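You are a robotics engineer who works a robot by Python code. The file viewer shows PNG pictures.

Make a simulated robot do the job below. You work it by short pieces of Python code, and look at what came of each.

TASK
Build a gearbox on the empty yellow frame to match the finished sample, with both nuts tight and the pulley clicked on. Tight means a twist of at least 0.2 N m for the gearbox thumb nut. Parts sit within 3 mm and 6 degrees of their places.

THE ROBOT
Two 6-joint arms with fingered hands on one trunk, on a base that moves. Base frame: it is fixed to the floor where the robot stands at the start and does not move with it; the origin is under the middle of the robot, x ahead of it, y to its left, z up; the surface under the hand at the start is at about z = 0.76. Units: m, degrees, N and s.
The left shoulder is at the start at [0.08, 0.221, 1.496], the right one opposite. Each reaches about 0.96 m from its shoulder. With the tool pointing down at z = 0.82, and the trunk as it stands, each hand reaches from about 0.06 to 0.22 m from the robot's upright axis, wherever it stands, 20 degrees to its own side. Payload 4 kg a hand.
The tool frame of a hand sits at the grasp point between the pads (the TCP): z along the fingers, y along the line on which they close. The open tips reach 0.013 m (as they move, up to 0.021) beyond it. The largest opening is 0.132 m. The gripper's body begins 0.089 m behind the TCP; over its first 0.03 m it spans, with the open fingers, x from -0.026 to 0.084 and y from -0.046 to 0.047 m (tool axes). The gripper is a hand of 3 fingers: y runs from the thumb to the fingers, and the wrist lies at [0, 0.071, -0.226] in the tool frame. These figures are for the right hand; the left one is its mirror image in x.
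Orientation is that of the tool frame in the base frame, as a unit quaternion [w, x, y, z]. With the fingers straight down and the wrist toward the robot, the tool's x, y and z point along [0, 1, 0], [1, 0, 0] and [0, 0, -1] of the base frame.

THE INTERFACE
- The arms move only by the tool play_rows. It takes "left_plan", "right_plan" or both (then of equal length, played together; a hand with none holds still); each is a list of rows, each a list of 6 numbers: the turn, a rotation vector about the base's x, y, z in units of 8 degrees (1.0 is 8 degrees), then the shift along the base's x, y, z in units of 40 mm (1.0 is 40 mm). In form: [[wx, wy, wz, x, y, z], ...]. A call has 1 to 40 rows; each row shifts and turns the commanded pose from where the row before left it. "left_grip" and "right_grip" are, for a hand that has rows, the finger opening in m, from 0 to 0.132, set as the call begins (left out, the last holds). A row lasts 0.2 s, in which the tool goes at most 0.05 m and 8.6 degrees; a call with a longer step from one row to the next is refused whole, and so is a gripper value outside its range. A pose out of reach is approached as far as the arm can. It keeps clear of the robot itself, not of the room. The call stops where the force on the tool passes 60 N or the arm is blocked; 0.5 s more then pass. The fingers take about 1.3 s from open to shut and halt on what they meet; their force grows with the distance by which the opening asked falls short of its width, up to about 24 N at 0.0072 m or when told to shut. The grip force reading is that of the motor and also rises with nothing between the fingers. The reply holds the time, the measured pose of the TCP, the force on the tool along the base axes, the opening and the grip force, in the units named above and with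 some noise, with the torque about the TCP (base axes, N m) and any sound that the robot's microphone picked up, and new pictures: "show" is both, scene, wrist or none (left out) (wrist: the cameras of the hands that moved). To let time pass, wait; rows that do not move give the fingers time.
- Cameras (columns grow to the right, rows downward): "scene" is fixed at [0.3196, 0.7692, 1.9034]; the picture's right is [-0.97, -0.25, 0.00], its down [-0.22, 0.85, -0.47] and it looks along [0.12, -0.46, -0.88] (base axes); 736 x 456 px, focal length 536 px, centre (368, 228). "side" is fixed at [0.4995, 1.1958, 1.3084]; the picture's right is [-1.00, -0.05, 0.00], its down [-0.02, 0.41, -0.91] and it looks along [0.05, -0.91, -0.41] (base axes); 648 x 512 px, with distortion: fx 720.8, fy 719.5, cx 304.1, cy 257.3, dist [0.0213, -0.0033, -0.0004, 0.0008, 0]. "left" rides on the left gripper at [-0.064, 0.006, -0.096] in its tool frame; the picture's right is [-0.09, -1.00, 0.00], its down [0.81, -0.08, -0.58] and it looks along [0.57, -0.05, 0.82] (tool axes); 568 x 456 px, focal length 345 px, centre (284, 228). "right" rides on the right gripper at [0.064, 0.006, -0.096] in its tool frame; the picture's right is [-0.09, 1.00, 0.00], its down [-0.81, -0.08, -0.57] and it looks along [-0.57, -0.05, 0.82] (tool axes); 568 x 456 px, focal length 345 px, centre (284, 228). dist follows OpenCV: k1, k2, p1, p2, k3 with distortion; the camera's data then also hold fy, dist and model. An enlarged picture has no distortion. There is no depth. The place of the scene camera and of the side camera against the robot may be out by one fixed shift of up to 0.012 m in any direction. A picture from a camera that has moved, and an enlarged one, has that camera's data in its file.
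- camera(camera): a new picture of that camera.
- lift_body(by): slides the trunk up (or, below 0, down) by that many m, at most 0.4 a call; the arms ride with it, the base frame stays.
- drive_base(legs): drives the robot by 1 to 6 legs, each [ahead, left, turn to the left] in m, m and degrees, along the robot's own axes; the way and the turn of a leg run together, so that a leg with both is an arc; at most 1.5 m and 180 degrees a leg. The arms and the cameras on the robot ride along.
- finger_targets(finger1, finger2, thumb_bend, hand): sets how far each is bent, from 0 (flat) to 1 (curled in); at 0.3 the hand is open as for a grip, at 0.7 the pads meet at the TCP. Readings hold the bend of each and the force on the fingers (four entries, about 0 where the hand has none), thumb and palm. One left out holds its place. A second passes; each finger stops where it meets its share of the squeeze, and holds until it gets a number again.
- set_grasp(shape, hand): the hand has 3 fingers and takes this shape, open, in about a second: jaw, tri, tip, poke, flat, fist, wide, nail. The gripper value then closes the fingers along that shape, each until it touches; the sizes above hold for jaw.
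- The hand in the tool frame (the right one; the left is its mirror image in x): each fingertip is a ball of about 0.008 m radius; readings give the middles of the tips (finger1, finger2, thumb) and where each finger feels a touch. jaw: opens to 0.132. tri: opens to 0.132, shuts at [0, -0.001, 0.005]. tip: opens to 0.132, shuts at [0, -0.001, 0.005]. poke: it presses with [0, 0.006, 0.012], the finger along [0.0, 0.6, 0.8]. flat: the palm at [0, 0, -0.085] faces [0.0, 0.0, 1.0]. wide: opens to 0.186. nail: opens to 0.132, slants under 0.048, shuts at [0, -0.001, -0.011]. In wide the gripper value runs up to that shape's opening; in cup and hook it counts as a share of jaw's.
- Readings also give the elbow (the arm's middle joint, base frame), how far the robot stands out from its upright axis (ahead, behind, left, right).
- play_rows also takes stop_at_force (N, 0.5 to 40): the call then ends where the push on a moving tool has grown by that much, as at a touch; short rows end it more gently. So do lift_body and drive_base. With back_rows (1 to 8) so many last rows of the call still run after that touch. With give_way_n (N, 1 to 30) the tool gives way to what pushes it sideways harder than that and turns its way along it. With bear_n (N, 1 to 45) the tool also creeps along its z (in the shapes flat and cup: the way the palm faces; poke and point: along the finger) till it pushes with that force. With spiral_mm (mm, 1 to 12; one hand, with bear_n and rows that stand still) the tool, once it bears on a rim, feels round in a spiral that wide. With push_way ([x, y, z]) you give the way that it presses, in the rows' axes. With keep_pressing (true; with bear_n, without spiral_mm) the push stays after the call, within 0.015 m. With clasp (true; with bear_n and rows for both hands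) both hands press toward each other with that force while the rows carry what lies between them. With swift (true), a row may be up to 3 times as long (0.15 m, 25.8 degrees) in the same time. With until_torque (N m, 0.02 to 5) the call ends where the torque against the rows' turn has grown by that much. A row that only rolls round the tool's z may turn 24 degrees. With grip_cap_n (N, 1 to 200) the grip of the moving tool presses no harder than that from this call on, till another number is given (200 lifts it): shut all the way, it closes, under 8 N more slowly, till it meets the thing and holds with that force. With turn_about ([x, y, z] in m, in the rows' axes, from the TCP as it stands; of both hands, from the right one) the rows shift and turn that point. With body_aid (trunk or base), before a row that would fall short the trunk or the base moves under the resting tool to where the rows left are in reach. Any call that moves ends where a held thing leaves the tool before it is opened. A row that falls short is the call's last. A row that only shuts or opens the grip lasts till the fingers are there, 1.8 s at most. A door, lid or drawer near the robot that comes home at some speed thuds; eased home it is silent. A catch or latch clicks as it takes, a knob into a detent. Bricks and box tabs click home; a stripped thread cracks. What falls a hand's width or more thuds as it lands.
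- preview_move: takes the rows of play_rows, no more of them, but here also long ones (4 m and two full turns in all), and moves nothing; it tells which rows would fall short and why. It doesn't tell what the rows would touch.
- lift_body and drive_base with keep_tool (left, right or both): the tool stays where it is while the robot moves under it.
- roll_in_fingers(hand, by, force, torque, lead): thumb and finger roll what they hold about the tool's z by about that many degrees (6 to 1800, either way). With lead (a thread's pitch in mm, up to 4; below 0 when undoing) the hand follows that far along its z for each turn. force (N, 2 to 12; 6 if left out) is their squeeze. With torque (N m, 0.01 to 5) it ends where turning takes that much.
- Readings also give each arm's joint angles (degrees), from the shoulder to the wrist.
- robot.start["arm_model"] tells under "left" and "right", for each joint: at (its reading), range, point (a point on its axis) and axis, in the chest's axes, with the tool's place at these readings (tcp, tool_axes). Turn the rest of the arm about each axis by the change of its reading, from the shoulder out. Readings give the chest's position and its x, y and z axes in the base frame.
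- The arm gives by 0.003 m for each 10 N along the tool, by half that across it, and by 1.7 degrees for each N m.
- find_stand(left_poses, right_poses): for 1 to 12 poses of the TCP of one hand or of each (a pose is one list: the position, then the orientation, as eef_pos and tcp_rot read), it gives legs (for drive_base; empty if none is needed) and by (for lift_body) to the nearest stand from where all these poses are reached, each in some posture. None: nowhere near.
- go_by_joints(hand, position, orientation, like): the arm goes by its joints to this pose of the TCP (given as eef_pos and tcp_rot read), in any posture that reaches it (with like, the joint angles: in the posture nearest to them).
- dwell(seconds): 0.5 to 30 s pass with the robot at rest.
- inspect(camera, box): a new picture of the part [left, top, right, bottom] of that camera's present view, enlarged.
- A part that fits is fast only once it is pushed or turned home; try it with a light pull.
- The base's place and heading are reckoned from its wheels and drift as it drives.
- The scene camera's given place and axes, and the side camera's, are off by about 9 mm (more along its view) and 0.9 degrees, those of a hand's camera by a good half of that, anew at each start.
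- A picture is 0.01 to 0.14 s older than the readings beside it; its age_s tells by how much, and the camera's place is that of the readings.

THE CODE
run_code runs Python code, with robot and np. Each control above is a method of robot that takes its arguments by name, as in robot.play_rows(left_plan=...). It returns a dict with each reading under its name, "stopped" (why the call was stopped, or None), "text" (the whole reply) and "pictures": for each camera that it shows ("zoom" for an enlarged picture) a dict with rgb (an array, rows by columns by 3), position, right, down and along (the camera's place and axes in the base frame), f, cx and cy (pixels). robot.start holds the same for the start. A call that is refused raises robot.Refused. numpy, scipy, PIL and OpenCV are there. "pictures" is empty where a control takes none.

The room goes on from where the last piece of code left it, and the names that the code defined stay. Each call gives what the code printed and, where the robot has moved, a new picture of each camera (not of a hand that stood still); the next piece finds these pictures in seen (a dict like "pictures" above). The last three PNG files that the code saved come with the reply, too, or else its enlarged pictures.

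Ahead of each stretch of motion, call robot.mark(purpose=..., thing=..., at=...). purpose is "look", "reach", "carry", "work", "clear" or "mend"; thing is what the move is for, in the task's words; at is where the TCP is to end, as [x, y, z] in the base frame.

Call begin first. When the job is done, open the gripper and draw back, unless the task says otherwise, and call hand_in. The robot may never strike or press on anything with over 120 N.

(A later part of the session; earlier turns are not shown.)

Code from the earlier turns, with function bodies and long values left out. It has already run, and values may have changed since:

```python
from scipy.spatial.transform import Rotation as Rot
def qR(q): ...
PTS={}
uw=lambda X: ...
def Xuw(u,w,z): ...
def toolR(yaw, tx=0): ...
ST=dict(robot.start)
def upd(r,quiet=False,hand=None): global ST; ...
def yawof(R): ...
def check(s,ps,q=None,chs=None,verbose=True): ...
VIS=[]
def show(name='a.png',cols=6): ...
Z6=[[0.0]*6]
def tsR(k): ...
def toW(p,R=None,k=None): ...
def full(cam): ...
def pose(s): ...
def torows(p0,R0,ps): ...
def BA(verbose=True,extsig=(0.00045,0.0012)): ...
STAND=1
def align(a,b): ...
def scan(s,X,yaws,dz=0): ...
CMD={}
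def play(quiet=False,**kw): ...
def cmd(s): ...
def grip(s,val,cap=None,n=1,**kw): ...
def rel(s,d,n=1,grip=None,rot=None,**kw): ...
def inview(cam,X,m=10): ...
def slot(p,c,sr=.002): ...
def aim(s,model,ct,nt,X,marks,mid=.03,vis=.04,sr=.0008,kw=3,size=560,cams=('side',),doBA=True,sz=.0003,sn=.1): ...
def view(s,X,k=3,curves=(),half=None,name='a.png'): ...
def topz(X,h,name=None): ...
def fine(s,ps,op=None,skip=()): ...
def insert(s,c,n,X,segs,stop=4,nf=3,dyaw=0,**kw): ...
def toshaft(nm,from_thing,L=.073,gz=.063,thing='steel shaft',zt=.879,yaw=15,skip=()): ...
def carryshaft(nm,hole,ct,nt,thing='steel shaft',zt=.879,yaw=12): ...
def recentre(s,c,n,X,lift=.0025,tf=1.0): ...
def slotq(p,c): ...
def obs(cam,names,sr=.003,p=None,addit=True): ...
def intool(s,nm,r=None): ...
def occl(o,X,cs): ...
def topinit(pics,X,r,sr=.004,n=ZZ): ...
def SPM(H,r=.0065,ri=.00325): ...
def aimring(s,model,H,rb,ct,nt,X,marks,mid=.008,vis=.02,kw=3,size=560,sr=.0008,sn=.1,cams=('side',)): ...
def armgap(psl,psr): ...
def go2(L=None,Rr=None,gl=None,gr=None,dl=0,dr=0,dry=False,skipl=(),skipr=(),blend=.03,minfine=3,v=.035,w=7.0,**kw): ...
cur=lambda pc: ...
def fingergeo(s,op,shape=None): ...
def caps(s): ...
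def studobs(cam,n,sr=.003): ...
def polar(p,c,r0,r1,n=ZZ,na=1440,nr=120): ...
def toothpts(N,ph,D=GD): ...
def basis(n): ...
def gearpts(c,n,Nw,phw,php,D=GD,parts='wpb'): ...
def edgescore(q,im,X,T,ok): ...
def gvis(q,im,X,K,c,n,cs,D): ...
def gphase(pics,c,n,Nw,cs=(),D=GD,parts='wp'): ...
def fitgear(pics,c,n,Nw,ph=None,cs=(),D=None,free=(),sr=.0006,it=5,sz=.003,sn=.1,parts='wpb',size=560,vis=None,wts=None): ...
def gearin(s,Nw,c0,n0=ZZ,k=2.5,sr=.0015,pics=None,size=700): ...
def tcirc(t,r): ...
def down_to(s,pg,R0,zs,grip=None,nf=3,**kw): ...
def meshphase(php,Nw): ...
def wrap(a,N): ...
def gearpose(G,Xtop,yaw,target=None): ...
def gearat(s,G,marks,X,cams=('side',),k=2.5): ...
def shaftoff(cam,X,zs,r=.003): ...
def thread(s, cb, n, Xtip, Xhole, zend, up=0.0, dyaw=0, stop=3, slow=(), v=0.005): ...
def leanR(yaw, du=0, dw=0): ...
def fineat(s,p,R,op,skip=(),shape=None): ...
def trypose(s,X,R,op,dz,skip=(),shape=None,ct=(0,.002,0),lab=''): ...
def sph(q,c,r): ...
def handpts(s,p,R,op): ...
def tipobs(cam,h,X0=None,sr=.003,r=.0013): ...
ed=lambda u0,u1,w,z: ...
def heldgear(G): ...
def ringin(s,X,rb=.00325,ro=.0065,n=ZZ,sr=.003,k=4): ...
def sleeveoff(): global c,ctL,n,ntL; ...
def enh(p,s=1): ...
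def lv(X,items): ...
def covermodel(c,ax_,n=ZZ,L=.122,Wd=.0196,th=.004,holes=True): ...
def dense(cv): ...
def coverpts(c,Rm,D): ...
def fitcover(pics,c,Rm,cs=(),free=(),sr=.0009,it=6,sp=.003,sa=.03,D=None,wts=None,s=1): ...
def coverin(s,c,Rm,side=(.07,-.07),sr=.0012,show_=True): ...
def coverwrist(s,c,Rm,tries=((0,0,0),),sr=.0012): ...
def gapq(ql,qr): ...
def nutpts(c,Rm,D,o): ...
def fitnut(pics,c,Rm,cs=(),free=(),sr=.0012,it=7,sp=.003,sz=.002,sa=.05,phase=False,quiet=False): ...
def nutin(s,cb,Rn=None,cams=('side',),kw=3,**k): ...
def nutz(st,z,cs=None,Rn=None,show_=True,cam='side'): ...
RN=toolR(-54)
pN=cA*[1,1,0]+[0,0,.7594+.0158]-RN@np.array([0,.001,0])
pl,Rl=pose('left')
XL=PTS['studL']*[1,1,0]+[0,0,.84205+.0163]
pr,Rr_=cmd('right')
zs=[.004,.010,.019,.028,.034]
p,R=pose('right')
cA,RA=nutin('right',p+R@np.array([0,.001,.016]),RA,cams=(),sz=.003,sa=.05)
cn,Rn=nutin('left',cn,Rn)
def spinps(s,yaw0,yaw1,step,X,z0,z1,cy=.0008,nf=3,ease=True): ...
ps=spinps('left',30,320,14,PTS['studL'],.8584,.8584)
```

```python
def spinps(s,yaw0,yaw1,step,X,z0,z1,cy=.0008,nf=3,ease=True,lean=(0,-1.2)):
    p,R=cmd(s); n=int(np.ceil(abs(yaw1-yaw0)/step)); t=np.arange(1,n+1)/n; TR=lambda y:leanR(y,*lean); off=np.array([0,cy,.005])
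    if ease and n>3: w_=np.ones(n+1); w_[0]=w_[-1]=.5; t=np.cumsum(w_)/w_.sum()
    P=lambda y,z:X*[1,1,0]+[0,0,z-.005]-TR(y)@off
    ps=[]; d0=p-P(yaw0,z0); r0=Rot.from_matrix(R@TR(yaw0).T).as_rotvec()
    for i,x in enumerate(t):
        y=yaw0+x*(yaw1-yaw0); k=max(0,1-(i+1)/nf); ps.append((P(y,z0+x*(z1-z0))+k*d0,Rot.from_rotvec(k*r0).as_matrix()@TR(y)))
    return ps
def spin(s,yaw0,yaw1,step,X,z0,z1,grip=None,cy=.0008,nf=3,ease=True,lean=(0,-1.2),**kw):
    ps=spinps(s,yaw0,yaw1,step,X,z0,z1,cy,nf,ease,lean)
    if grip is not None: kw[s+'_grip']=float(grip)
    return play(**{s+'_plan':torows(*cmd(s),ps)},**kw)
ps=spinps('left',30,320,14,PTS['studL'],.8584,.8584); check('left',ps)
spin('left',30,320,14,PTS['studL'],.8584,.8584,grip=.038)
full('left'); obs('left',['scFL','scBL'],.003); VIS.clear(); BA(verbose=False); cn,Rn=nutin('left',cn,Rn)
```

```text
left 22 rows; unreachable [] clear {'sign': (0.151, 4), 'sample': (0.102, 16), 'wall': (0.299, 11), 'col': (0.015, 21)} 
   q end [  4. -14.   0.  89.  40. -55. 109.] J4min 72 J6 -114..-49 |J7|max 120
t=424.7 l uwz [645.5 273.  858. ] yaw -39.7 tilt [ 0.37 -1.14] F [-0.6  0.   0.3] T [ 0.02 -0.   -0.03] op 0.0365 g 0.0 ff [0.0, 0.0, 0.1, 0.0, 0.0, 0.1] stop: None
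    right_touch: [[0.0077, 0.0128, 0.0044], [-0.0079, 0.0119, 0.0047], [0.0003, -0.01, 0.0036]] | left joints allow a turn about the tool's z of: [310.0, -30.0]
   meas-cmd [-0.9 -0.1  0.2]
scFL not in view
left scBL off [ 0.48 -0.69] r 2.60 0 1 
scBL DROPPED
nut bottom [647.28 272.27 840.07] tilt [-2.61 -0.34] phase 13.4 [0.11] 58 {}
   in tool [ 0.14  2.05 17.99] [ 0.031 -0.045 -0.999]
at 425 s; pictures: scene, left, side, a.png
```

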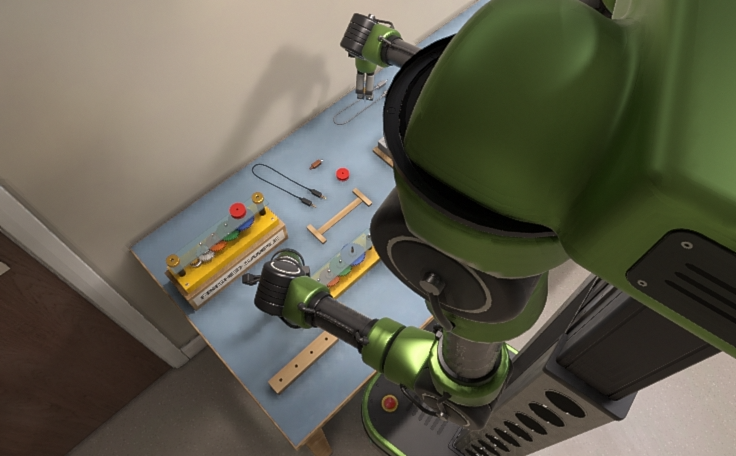

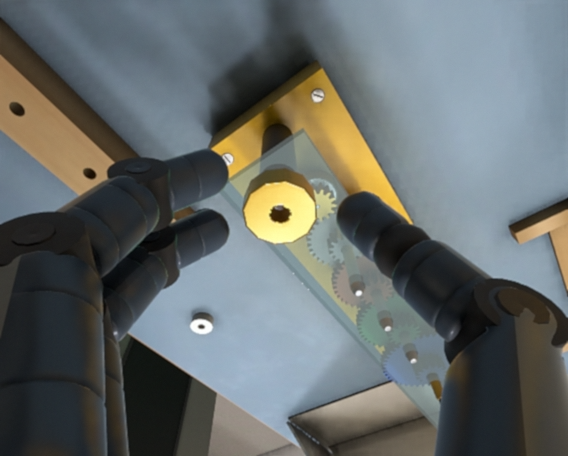

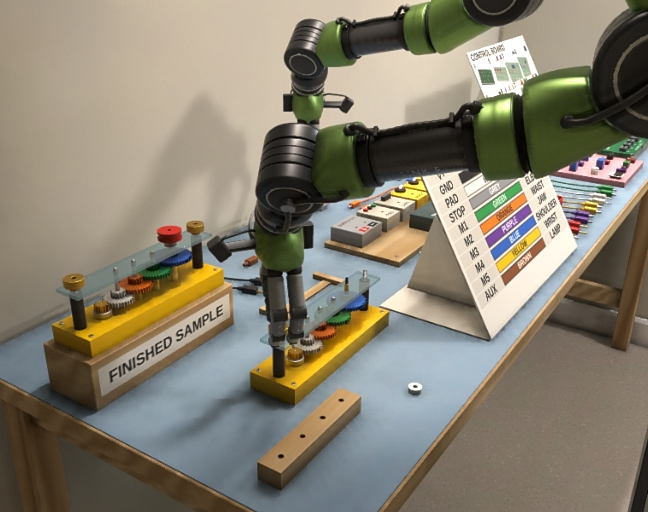

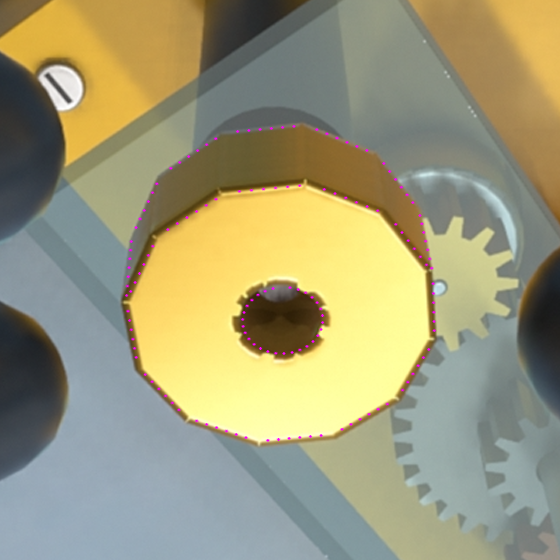

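```python
def stroke(s,yaw0,yaw1,step,X,z0,z1,grip,cap=None,cy=.0012,lean=(0,-1.2),ease=True,nf=3,**kw):
    ps=spinps(s,yaw0,yaw1,step,X,z0,z1,cy,nf,ease,lean); kw[s+'_grip']=float(grip)
    if cap: kw['grip_cap_n']=cap
    return play(**{s+'_plan':Z6+torows(*cmd(s),ps)},**kw)
zN=.84205
r=stroke('left',320,25,12,PTS['studL'],zN+.0163,zN+.0163-.0008,0,cap=8,until_torque=.2)
cn,Rn=nutz('studL',zN-.0008)
```

```text
t=431.5 l uwz [648.4 274.8 860. ] yaw 25.1 tilt [-0.03 -1.23] F [-2.2 -0.9  0.2] T [ 0.01 -0.01  0.04] op 0.0173 g 7.2 ff [4.6, 5.1, 0.0, 0.0, 5.8, 0.1] stop: None
    left_touch: [[-0.0079, 0.0116, 0.0065], [0.0065, 0.0117, 0.0045], [-0.001, -0.0107, 0.0041]] | right_touch: [[0.0076, 0.0131, 0.0052], [-0.008, 0.0126, 0.0048], [-0.0001, -0.0107, 0.0041]] | left joints allow a turn about the tool's z of: [10.0, -330.0]
nut bottom [647.64 273.07 841.25] tilt [ 0.04 -0.07] phase 28.4 [0.03] 64 {}
at 431 s; pictures: scene, left, side, a.png
```

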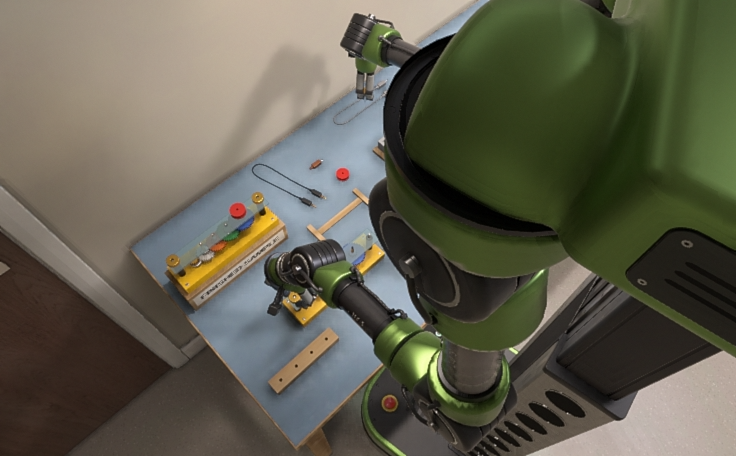

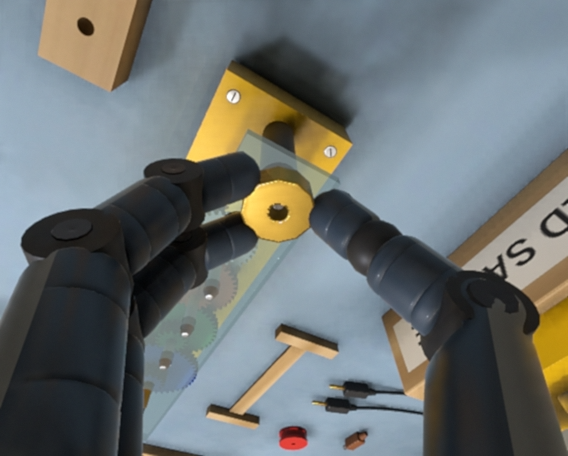

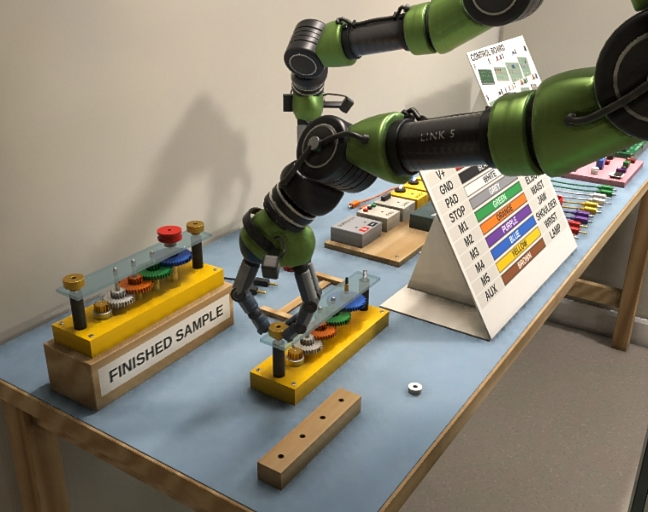

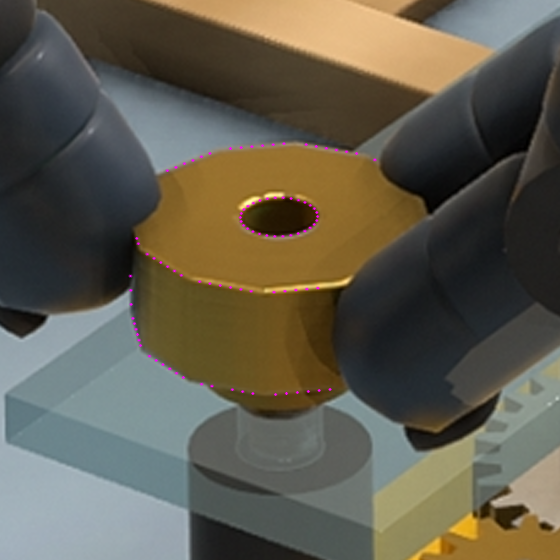

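```python
print(ST['chest position'],ST['trunk travel left (down, up)'],uw(cmd('left')[0])*1e3)
zN=cn[2]
r=stroke('left',25,320,15,PTS['studL'],zN+.0160,zN+.0160,.036)
print(ST['chest position'],ST['trunk travel left (down, up)'],uw(cmd('left')[0])*1e3)
full('left'); cn,Rn=nutin('left',cn,Rn,cams=(),sa=.005)
```

```text
[0.1403, 0.3888, 1.579] [-0.835, 0.005] [648.1737 274.09   857.5717]
t=437.4 l uwz [646.7 274.2 858.3] yaw -39.9 tilt [ 0.13 -1.08] F [-0.2  0.1  0.3] T [-0.01 -0.01  0.02] op 0.0349 g 0.1 ff [0.1, 0.0, 0.1, 0.0, 0.1, 0.0] stop: None
    right_touch: [[0.0088, 0.0124, 0.0056], [-0.0076, 0.0126, 0.0048], [-0.0002, -0.0097, 0.0036]] | left joints allow a turn about the tool's z of: [310.0, -30.0]
   meas-cmd [-0.2  0.2  1.1]
[0.1406, 0.3892, 1.579] [-0.835, 0.005] [646.8411 273.9949 857.5829]
nut bottom [648.05 272.17 840.36] tilt [-1.38 -2.38] phase 30.0 [0.1] 63 {}
   in tool [ 0.6   2.2  18.12] [ 0.033  0.    -0.999]
at 437 s; pictures: scene, left, side, a.png
```

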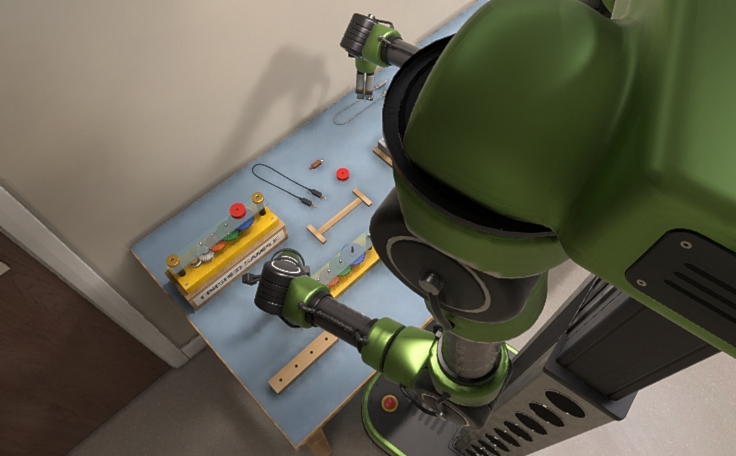

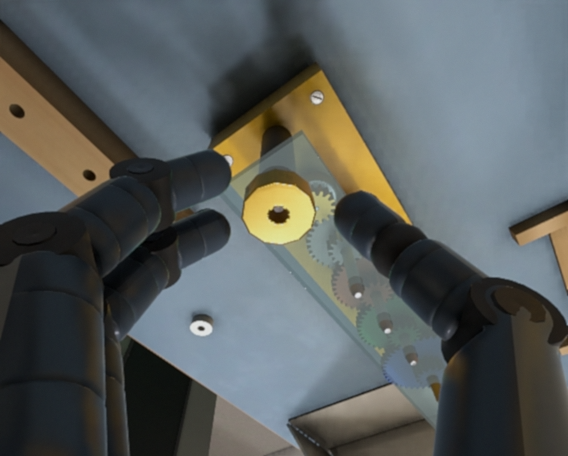

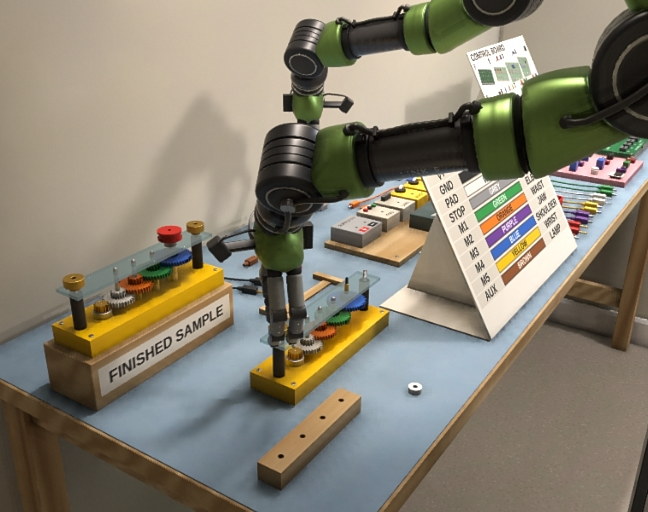

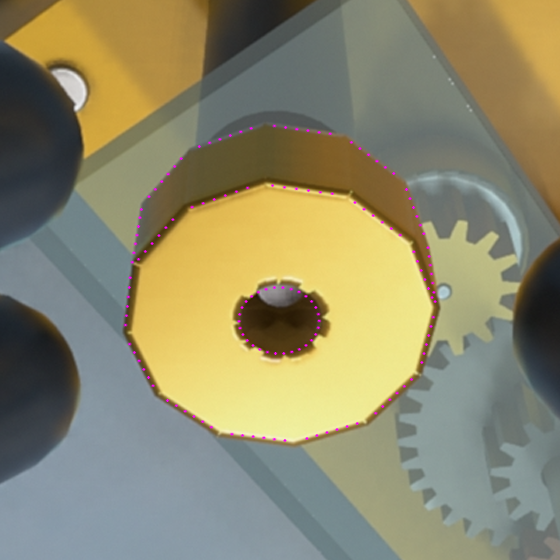

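```python
zc=lambda z:max(z+.0148,.8532)
for i in range(3):
    r=stroke('left',320,25,12,PTS['studL'],zc(zN),zc(zN-.0008),0,cap=8,until_torque=.2)
    cn,Rn=nutz('studL',zN-.0008,show_=False); zN=cn[2]
    if r['stopped'] or np.linalg.norm(ST['left_force'])>7: break
    if i<2:
        r=stroke('left',25,320,15,PTS['studL'],zc(zN),zc(zN),.036)
        if r['stopped']: break
show(cols=3)
```

```text
t=444.3 l uwz [648.2 274.8 856.3] yaw 25.1 tilt [-0.14 -1.26] F [0.7 0.5 0.4] T [0.06 0.01 0.02] op 0.0177 g 8.1 ff [4.1, 4.6, 0.0, 0.0, 8.3, 0.1] stop: None
    left_touch: [[-0.009, 0.0118, 0.005], [0.0091, 0.0118, 0.0046], [0.0003, -0.0108, 0.004]] | right_touch: [[0.0081, 0.0122, 0.0047], [-0.0085, 0.0112, 0.005], [0.0, -0.0107, 0.0037]] | left joints allow a turn about the tool's z of: [10.0, -330.0]
   meas-cmd [0.1 0.7 1. ]
nut bottom [647.66 273.09 840.4 ] tilt [-0.13 -0.12] phase 8.9 [0.04] 63 {}
t=450.1 l uwz [645.5 274.5 857.5] yaw -40.0 tilt [ 0.22 -1.15] F [ 0.2  0.5 -0.2] T [-0.03 -0.01 -0.02] op 0.0362 g 0.1 ff [0.0, 0.1, 0.0, 0.0, 0.0, 0.1] stop: None
    right_touch: [[0.0083, 0.0134, 0.0059], [-0.0081, 0.0119, 0.0052], [0.0006, -0.0104, 0.0041]] | left joints allow a turn about the tool's z of: [310.0, -40.0]
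   meas-cmd [-1.4  0.6  2.3]
t=456.7 l uwz [648.  275.3 854.9] yaw 25.0 tilt [-0.31 -1.08] F [-2.8 -0.2  1.4] T [-0.02 -0.03  0.05] op 0.0191 g 8.4 ff [4.4, 5.2, 0.1, 0.0, 6.5, 0.0] stop: None
    left_touch: [[-0.0074, 0.0125, 0.0051], [0.0084, 0.0124, 0.0053], [0.0013, -0.0109, 0.0038]] | right_touch: [[0.009, 0.0132, 0.0048], [-0.0081, 0.0126, 0.0048], [0.0002, -0.0103, 0.0041]] | left joints allow a turn about the tool's z of: [10.0, -330.0]
nut bottom [647.66 273.09 839.59] tilt [-0.16 -0.11] phase 16.2 [0.03] 65 {}
t=462.5 l uwz [647.6 274.6 854.3] yaw -40.3 tilt [-0.04 -0.93] F [-0.  -0.4 -0.4] T [ 0.02 -0.    0.01] op 0.0367 g 0.0 ff [0.1, 0.0, 0.0, 0.1, 0.0, 0.0] stop: None
    right_touch: [[0.008, 0.0135, 0.0052], [-0.0083, 0.0125, 0.0054], [0.0001, -0.0092, 0.0037]] | left joints allow a turn about the tool's z of: [310.0, -40.0]
   meas-cmd [ 0.7  0.7 -0.1]
t=469.8 l uwz [647.7 274.3 854.8] yaw 25.0 tilt [-0.42 -1.11] F [-5.7  0.9 -0.4] T [ 0.05 -0.05  0.01] op 0.0193 g 8.2 ff [3.0, 5.8, 0.0, 0.0, 6.2, 0.0] stop: None
    left_touch: [[-0.0078, 0.0113, 0.0048], [0.0076, 0.0117, 0.0052], [-0.0009, -0.0113, 0.0036]] | right_touch: [[0.0089, 0.0132, 0.005], [-0.0079, 0.0126, 0.0047], [0.0004, -0.0099, 0.0039]] | left joints allow a turn about the tool's z of: [10.0, -330.0]
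nut bottom [647.66 273.09 838.78] tilt [-0.25 -0.09] phase 0.6 [0.03] 69 {}
at 470 s; pictures: scene, left, side, a.png
```

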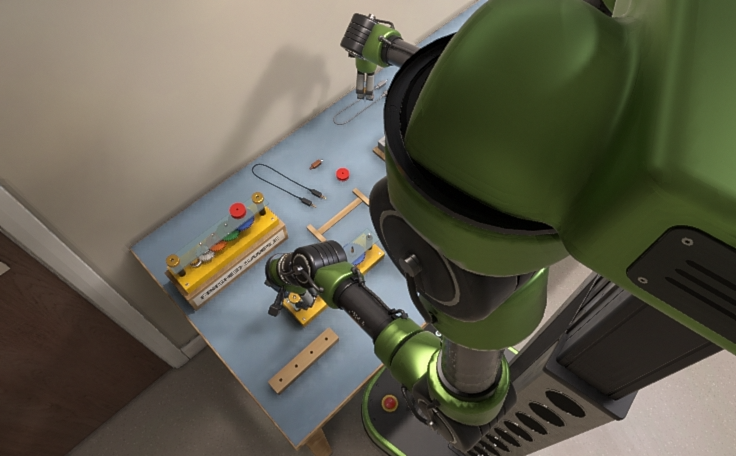

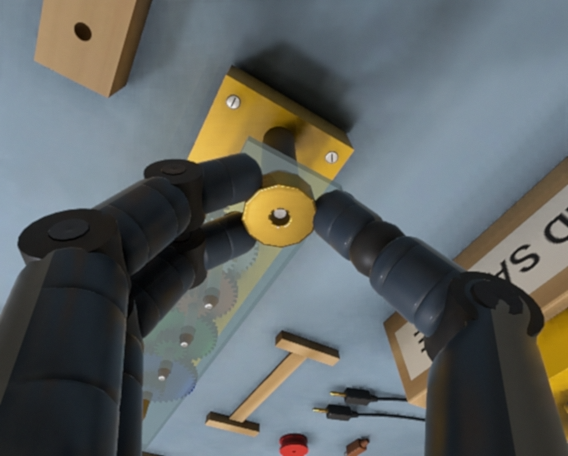

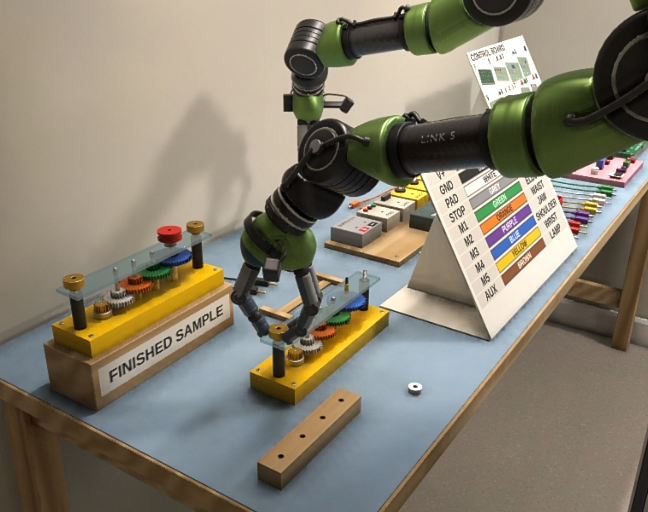

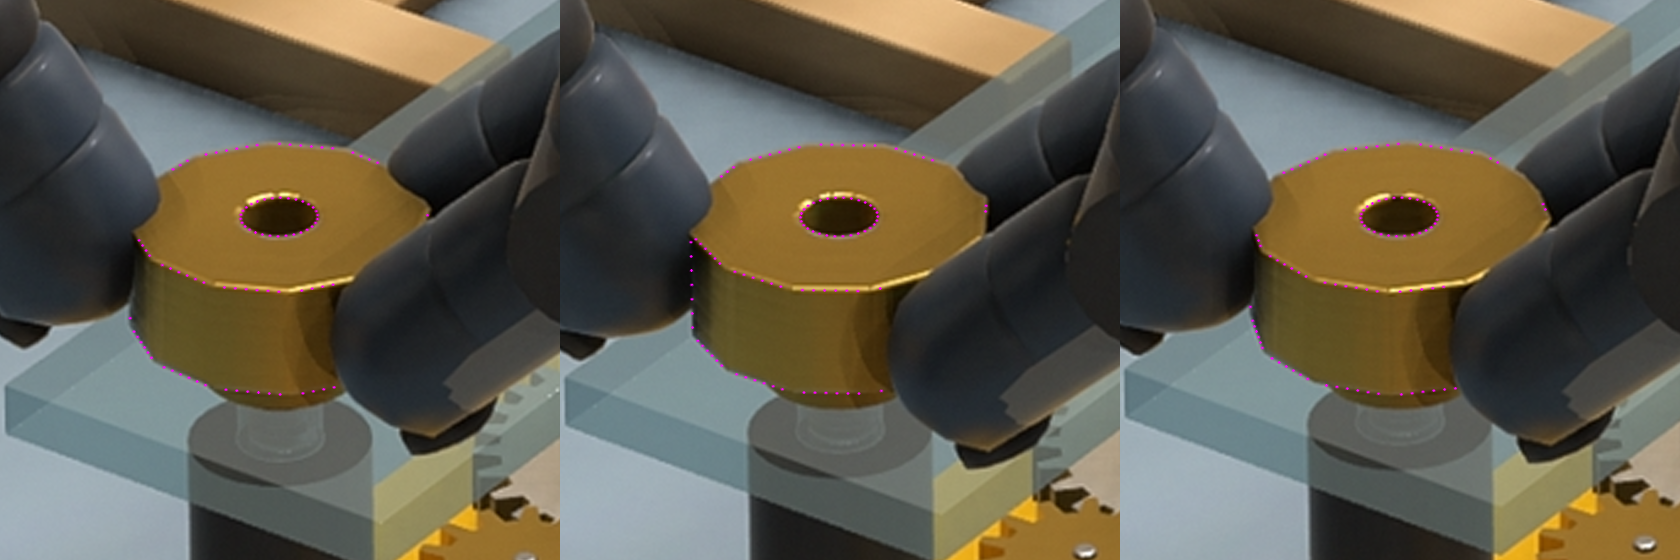

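```python
XS=PTS['studL']+Xuw(-.0004,-.0003,0)
r=stroke('left',25,320,15,XS,.8535,.8535,.036)
r=stroke('left',320,25,12,XS,.8535,.8532,0,cap=12,until_torque=.15)
cn,Rn=nutz('studL',zN-.0008); zN=cn[2]
```

```text
t=476.1 l uwz [645.9 273.5 855.1] yaw -39.9 tilt [-0.2 -1.1] F [ 0.6  0.4 -0.1] T [ 0.02 -0.    0.  ] op 0.0367 g 0.1 ff [0.1, 0.0, 0.0, 0.1, 0.0, 0.0] stop: None
    right_touch: [[0.0079, 0.0134, 0.0045], [-0.0085, 0.012, 0.0055], [-0.0003, -0.0103, 0.0038]] | left joints allow a turn about the tool's z of: [310.0, -30.0]
   meas-cmd [-0.6 -0.1  1.6]
t=481.6 l uwz [646.9 272.1 853.2] yaw 126.6 tilt [-0.07 -0.7 ] F [-0.4  3.3  0.1] T [-0.04 -0.05  0.03] op 0.0206 g 11.4 ff [5.7, 10.6, 0.1, 0.1, 9.2, 0.0] stop: stopped in row 19 (left hand): the torque grew by the amount asked; the commanded pose is now the measured one
    left_touch: [[-0.0068, 0.0116, 0.0043], [0.0076, 0.0111, 0.0047], [0.0013, -0.0109, 0.0028]] | right_touch: [[0.0081, 0.0131, 0.0054], [-0.0076, 0.012, 0.0048], [0.0001, -0.0099, 0.0037]] | left joints allow a turn about the tool's z of: [120.0, -230.0] | stopped in row 19 (left hand): the torque grew by the amount asked; the commanded pose is now the measured one
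nut bottom [647.66 273.1  838.47] tilt [0.04 0.03] phase 28.1 [0.02] 21 {}
at 482 s; pictures: scene, left, side, a.png
```

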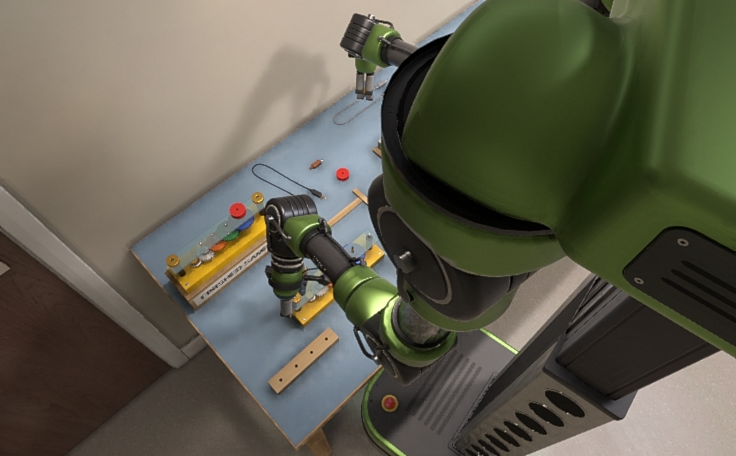

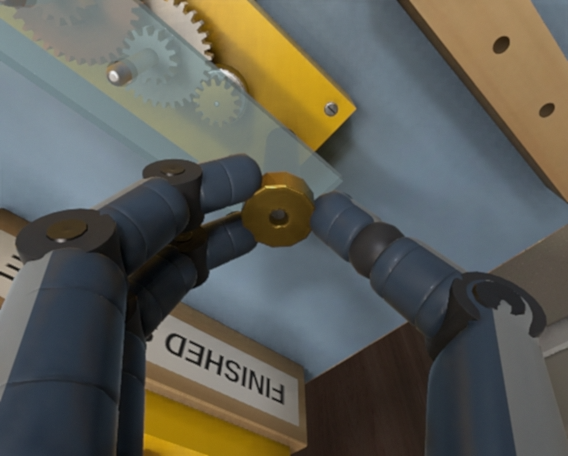

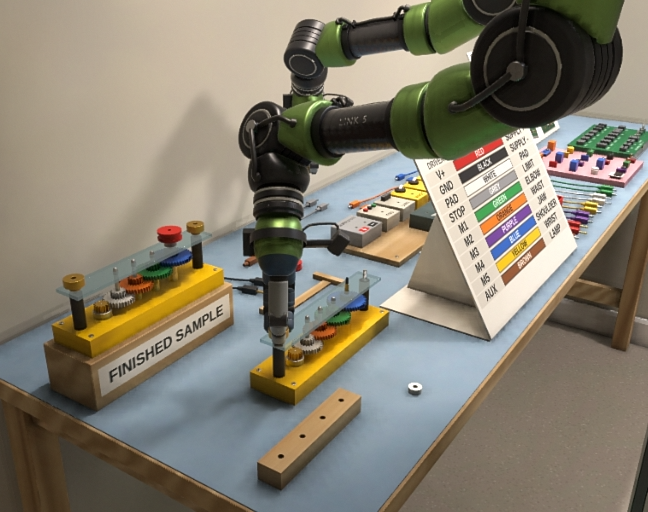

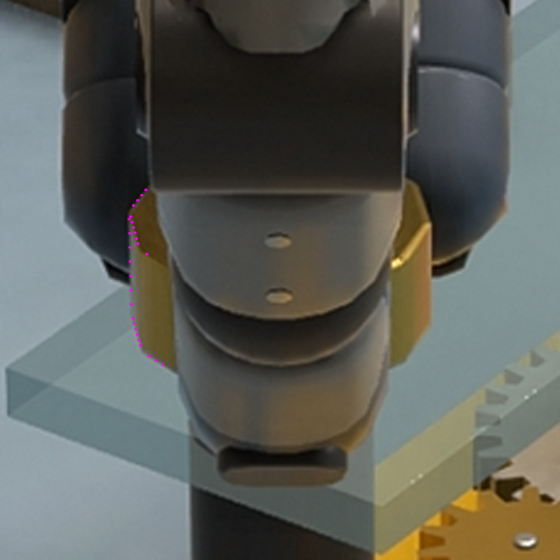

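```python
y0=yawof(pose('left')[1])
r=stroke('left',y0,y0-48,4,PTS['studL'],.8543,.8543,0,cap=18,ease=False,nf=2,until_torque=.3)
print(ST['left_fingertips'],ST['left_ft_torque'])
cn,Rn=nutz('studL',.8382,show_=False); full('left'); cw,Rw=nutin('left',cn,cams=(),sa=.005)
```

```text
t=485.8 l uwz [648.9 277.9 855.5] yaw 78.9 tilt [ 0.33 -1.26] F [-6.3 10.5 -0.2] T [ 0.01 -0.03  0.23] op 0.0175 g 18.3 ff [13.6, 12.8, 0.0, 0.0, 11.7, 0.1] stop: None
    left_touch: [[-0.0103, 0.0142, 0.0044], [0.0066, 0.0096, 0.004], [-0.0024, -0.0105, 0.003]] | right_touch: [[0.0075, 0.0128, 0.0062], [-0.0087, 0.0117, 0.0053], [-0.0005, -0.0104, 0.0042]] | left joints allow a turn about the tool's z of: [70.0, -280.0]
[[-0.0119, 0.0188, 0.0048], [0.0124, 0.0095, 0.0032], [0.0004, -0.0162, 0.0033]] [-0.02, 0.02, 0.23]
nut bottom [647.66 273.1  838.35] tilt [0.02 0.02] phase 16.1 [0.05] 56 {}
nut bottom [647.51 273.5  839.3 ] tilt [-0.02  0.  ] phase 16.7 [0.05] 62 {}
   in tool [-5.06  2.94 15.84] [ 0.023  0.002 -1.   ]
at 486 s; pictures: scene, left, side, a.png
```

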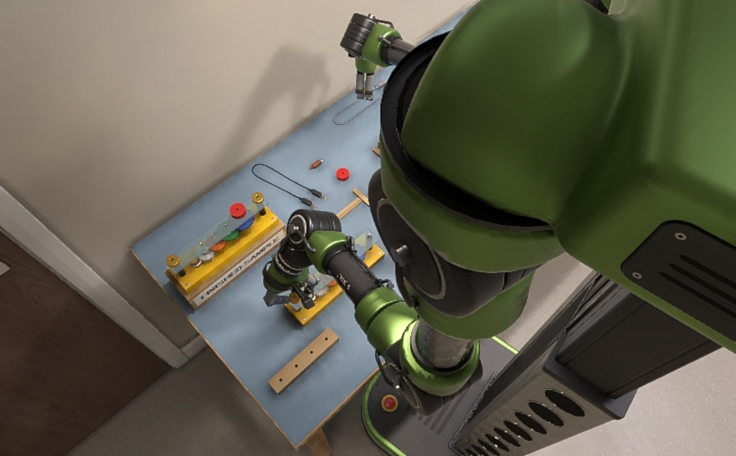

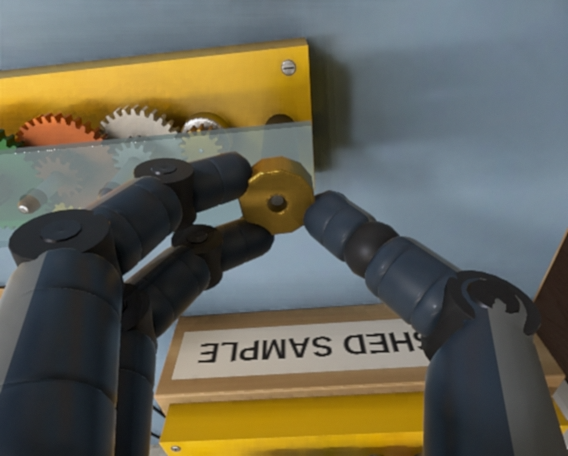

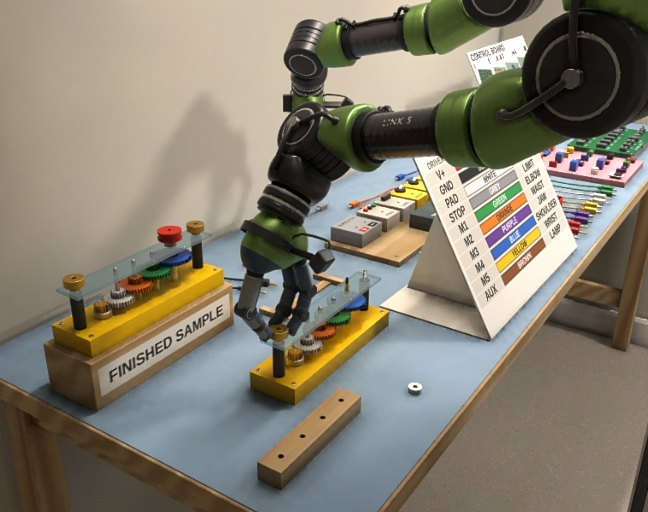

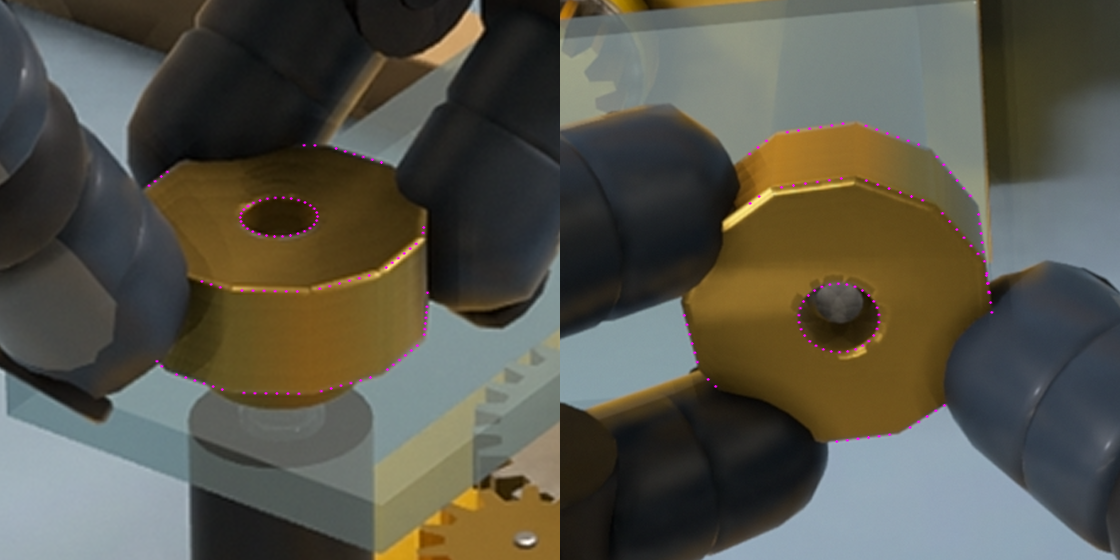

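```python
r_=robot.camera(camera='left'); print([k for k in r_]); 
r2=robot.preview_move(left_plan=Z6); print([k for k in r2]); print(r2['text'][:600])
def Tnut(s,st,rd=None):
    rd=rd or ST; p=toW(rd[s+'_eef_pos'],qR(rd[s+'_tcp_rot']))[0]; F=np.array(rd.get(s+'_mean force',rd[s+'_force']) if rd is not ST else rd[s+'_force']); d=p-PTS[st]
    return rd[s+'_ft_torque'][2]+np.cross(d,tsR(STAND)@F)[2]
print(Tnut('left','studL'))
```

```text
['stopped', 'text', 'taken', 'pictures']
['stopped', 'text', 'every row is in reach', 'left fingertips at the last pose, as now bent (base frame)', 'pictures']
every row is in reach
left fingertips at the last pose, as now bent (base frame): [[0.551, 0.413, 0.85], [0.575, 0.403, 0.851], [0.583, 0.431, 0.852]]
0.1861648559394277
at 486 s; pictures: scene, side
```

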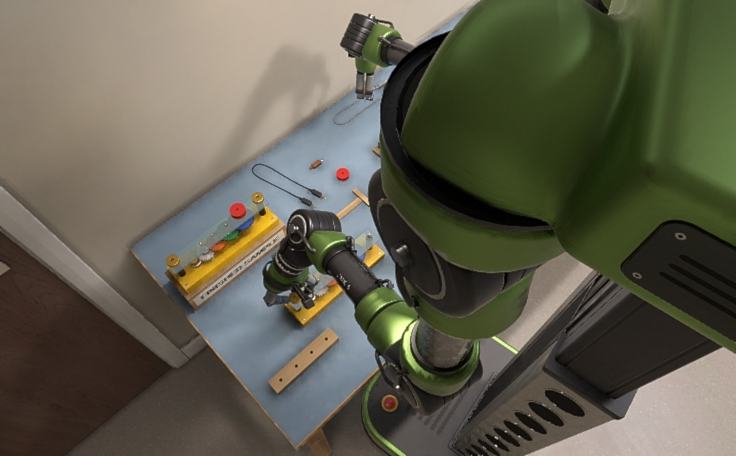

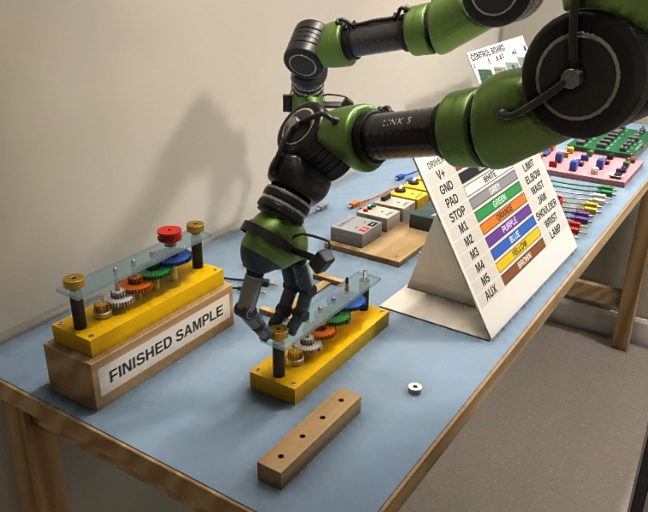

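```python
r=stroke('left',78.6,100,8,PTS['studL'],.8535,.8532,.032,ease=False)
cn,Rn=nutz('studL',.83835,show_=False); full('left'); cw,Rw=nutin('left',cn,cams=(),sa=.005)
r=stroke('left',100,76,3,PTS['studL'],.8532,.8532,0,cap=200,ease=False,until_torque=.36)
print('T about stud %.3f'%Tnut('left','studL'),ST['left_fingertips'])
cn,Rn=nutz('studL',.83835,show_=False); full('left'); cw,Rw=nutin('left',cn,cams=(),sa=.005)
```

```text
t=488.9 l uwz [649.6 272.9 853.4] yaw 100.0 tilt [ 0.36 -1.28] F [0.3 0.2 0.7] T [ 0.01  0.   -0.04] op 0.0318 g 0.1 ff [0.1, 0.0, 0.0, 0.0, 0.0, 0.0] stop: None
    right_touch: [[0.0085, 0.0123, 0.0048], [-0.0076, 0.0126, 0.0053], [-0.0008, -0.0106, 0.0039]] | left joints allow a turn about the tool's z of: [90.0, -260.0]
   meas-cmd [0.7 0.1 0.2]
nut bottom [647.66 273.09 838.56] tilt [ 0.05 -0.06] phase 18.3 [0.05] 65 {}
nut bottom [646.42 272.96 839.22] tilt [-0.03 -0.01] phase 17.0 [0.03] 100 {}
   in tool [-1.09  3.37 14.61] [ 0.021  0.01  -1.   ]
t=492.4 l uwz [650.3 274.5 853. ] yaw 76.7 tilt [ 0.21 -1.46] F [-0.   2.6  0.1] T [ 0.01 -0.06  0.23] op 0.0172 g 23.7 ff [13.4, 19.5, 0.1, 0.0, 22.6, 0.0] stop: None
    left_touch: [[-0.0085, 0.0144, 0.0052], [0.0086, 0.0133, 0.0057], [0.0004, -0.0096, 0.0036]] | right_touch: [[0.0075, 0.0129, 0.0055], [-0.008, 0.0126, 0.0048], [-0.0004, -0.0094, 0.0037]] | left joints allow a turn about the tool's z of: [70.0, -280.0]
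T about stud 0.223 [[-0.0115, 0.017, 0.0048], [0.0115, 0.0162, 0.0051], [-0.0003, -0.0152, 0.0031]]
nut bottom [647.63 273.04 838.39] tilt [ 0.27 -0.26] phase 14.6 [0.03] 62 {}
nut bottom [646.87 273.65 838.96] tilt [-0.01  0.02] phase 13.2 [0.04] 61 {}
   in tool [-0.67  3.94 14.34] [ 0.026 -0.002 -1.   ]
at 492 s; pictures: scene, left, side, a.png
```

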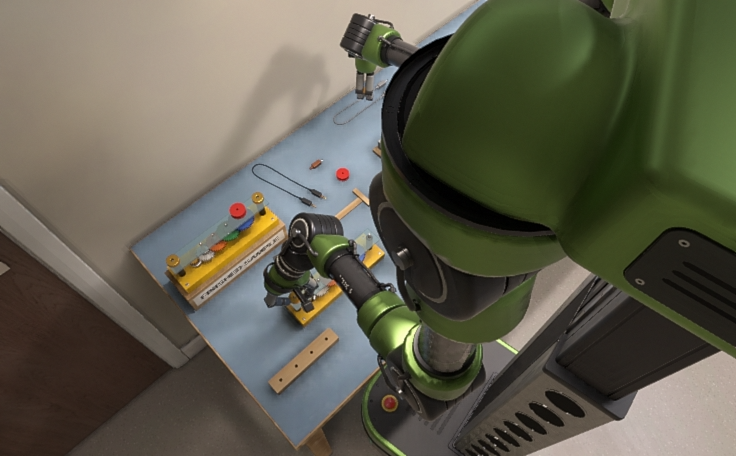

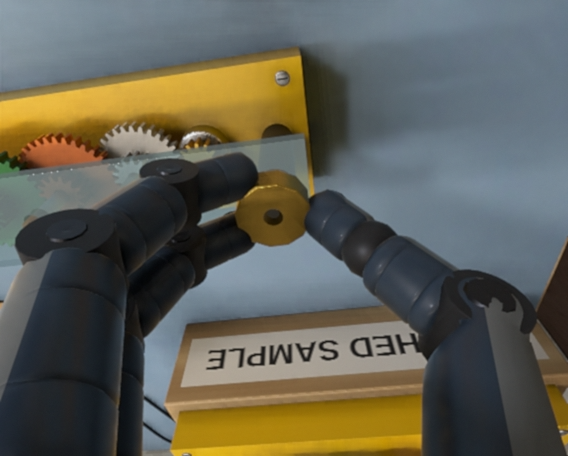

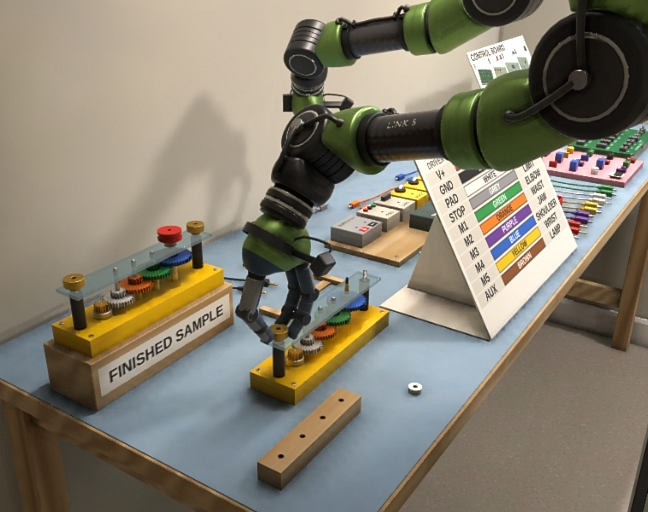

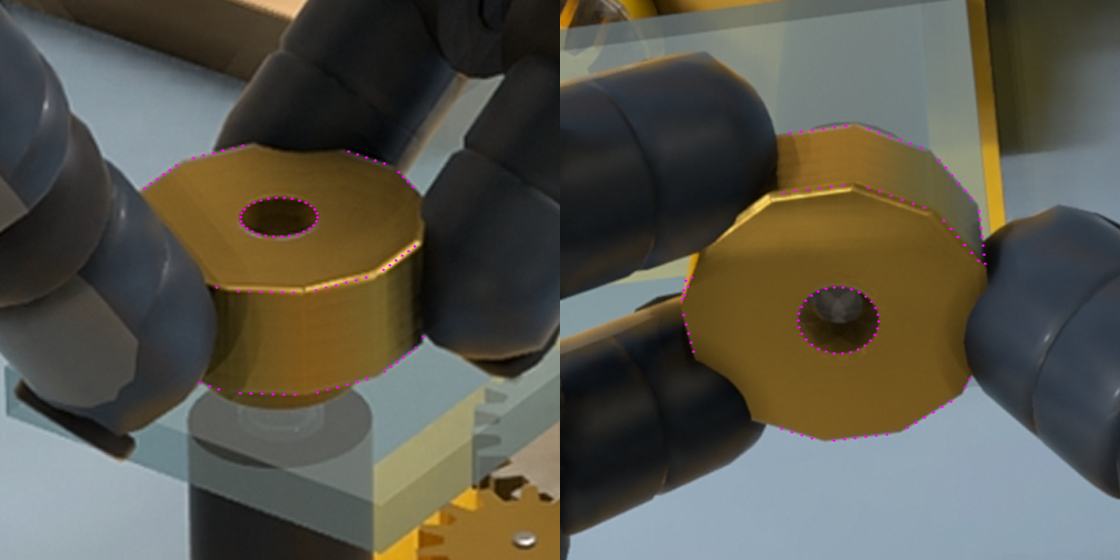

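```python
ps=spinps('left',76,61,2.5,PTS['studL'],.8532,.8532,cy=.0015,ease=False)
r=play(left_plan=torows(*cmd('left'),ps),until_torque=.13)
print('T about stud %.3f'%Tnut('left','studL'),ST['left_fingertips'])
cn,Rn=nutz('studL',.83835,show_=False); full('left'); cw,Rw=nutin('left',cn,cams=(),sa=.005)
```

```text
t=494.0 l uwz [647.7 278.6 853. ] yaw 61.9 tilt [ 0.5  -1.42] F [-3.1  8.3 -0.3] T [ 0.08 -0.04  0.31] op 0.0178 g 24.0 ff [17.0, 18.9, 0.0, 0.0, 23.0, 0.1] stop: None
    left_touch: [[-0.0102, 0.0142, 0.0078], [0.0072, 0.0114, 0.0037], [-0.0005, -0.0088, 0.0029]] | right_touch: [[0.0076, 0.0133, 0.0049], [-0.008, 0.0124, 0.0049], [0.0, -0.0104, 0.0044]] | left joints allow a turn about the tool's z of: [50.0, -300.0]
T about stud 0.292 [[-0.0117, 0.0182, 0.0052], [0.0127, 0.0135, 0.0041], [-0.0003, -0.0152, 0.0031]]
nut bottom [647.66 273.1  838.33] tilt [-0.   -0.15] phase 15.5 [0.03] 68 {}
nut bottom [646.35 273.64 838.61] tilt [-0.   -0.01] phase 14.1 [0.03] 67 {}
   in tool [-3.11  3.72 14.63] [ 0.026 -0.005 -1.   ]
at 494 s; pictures: scene, left, side, a.png
```

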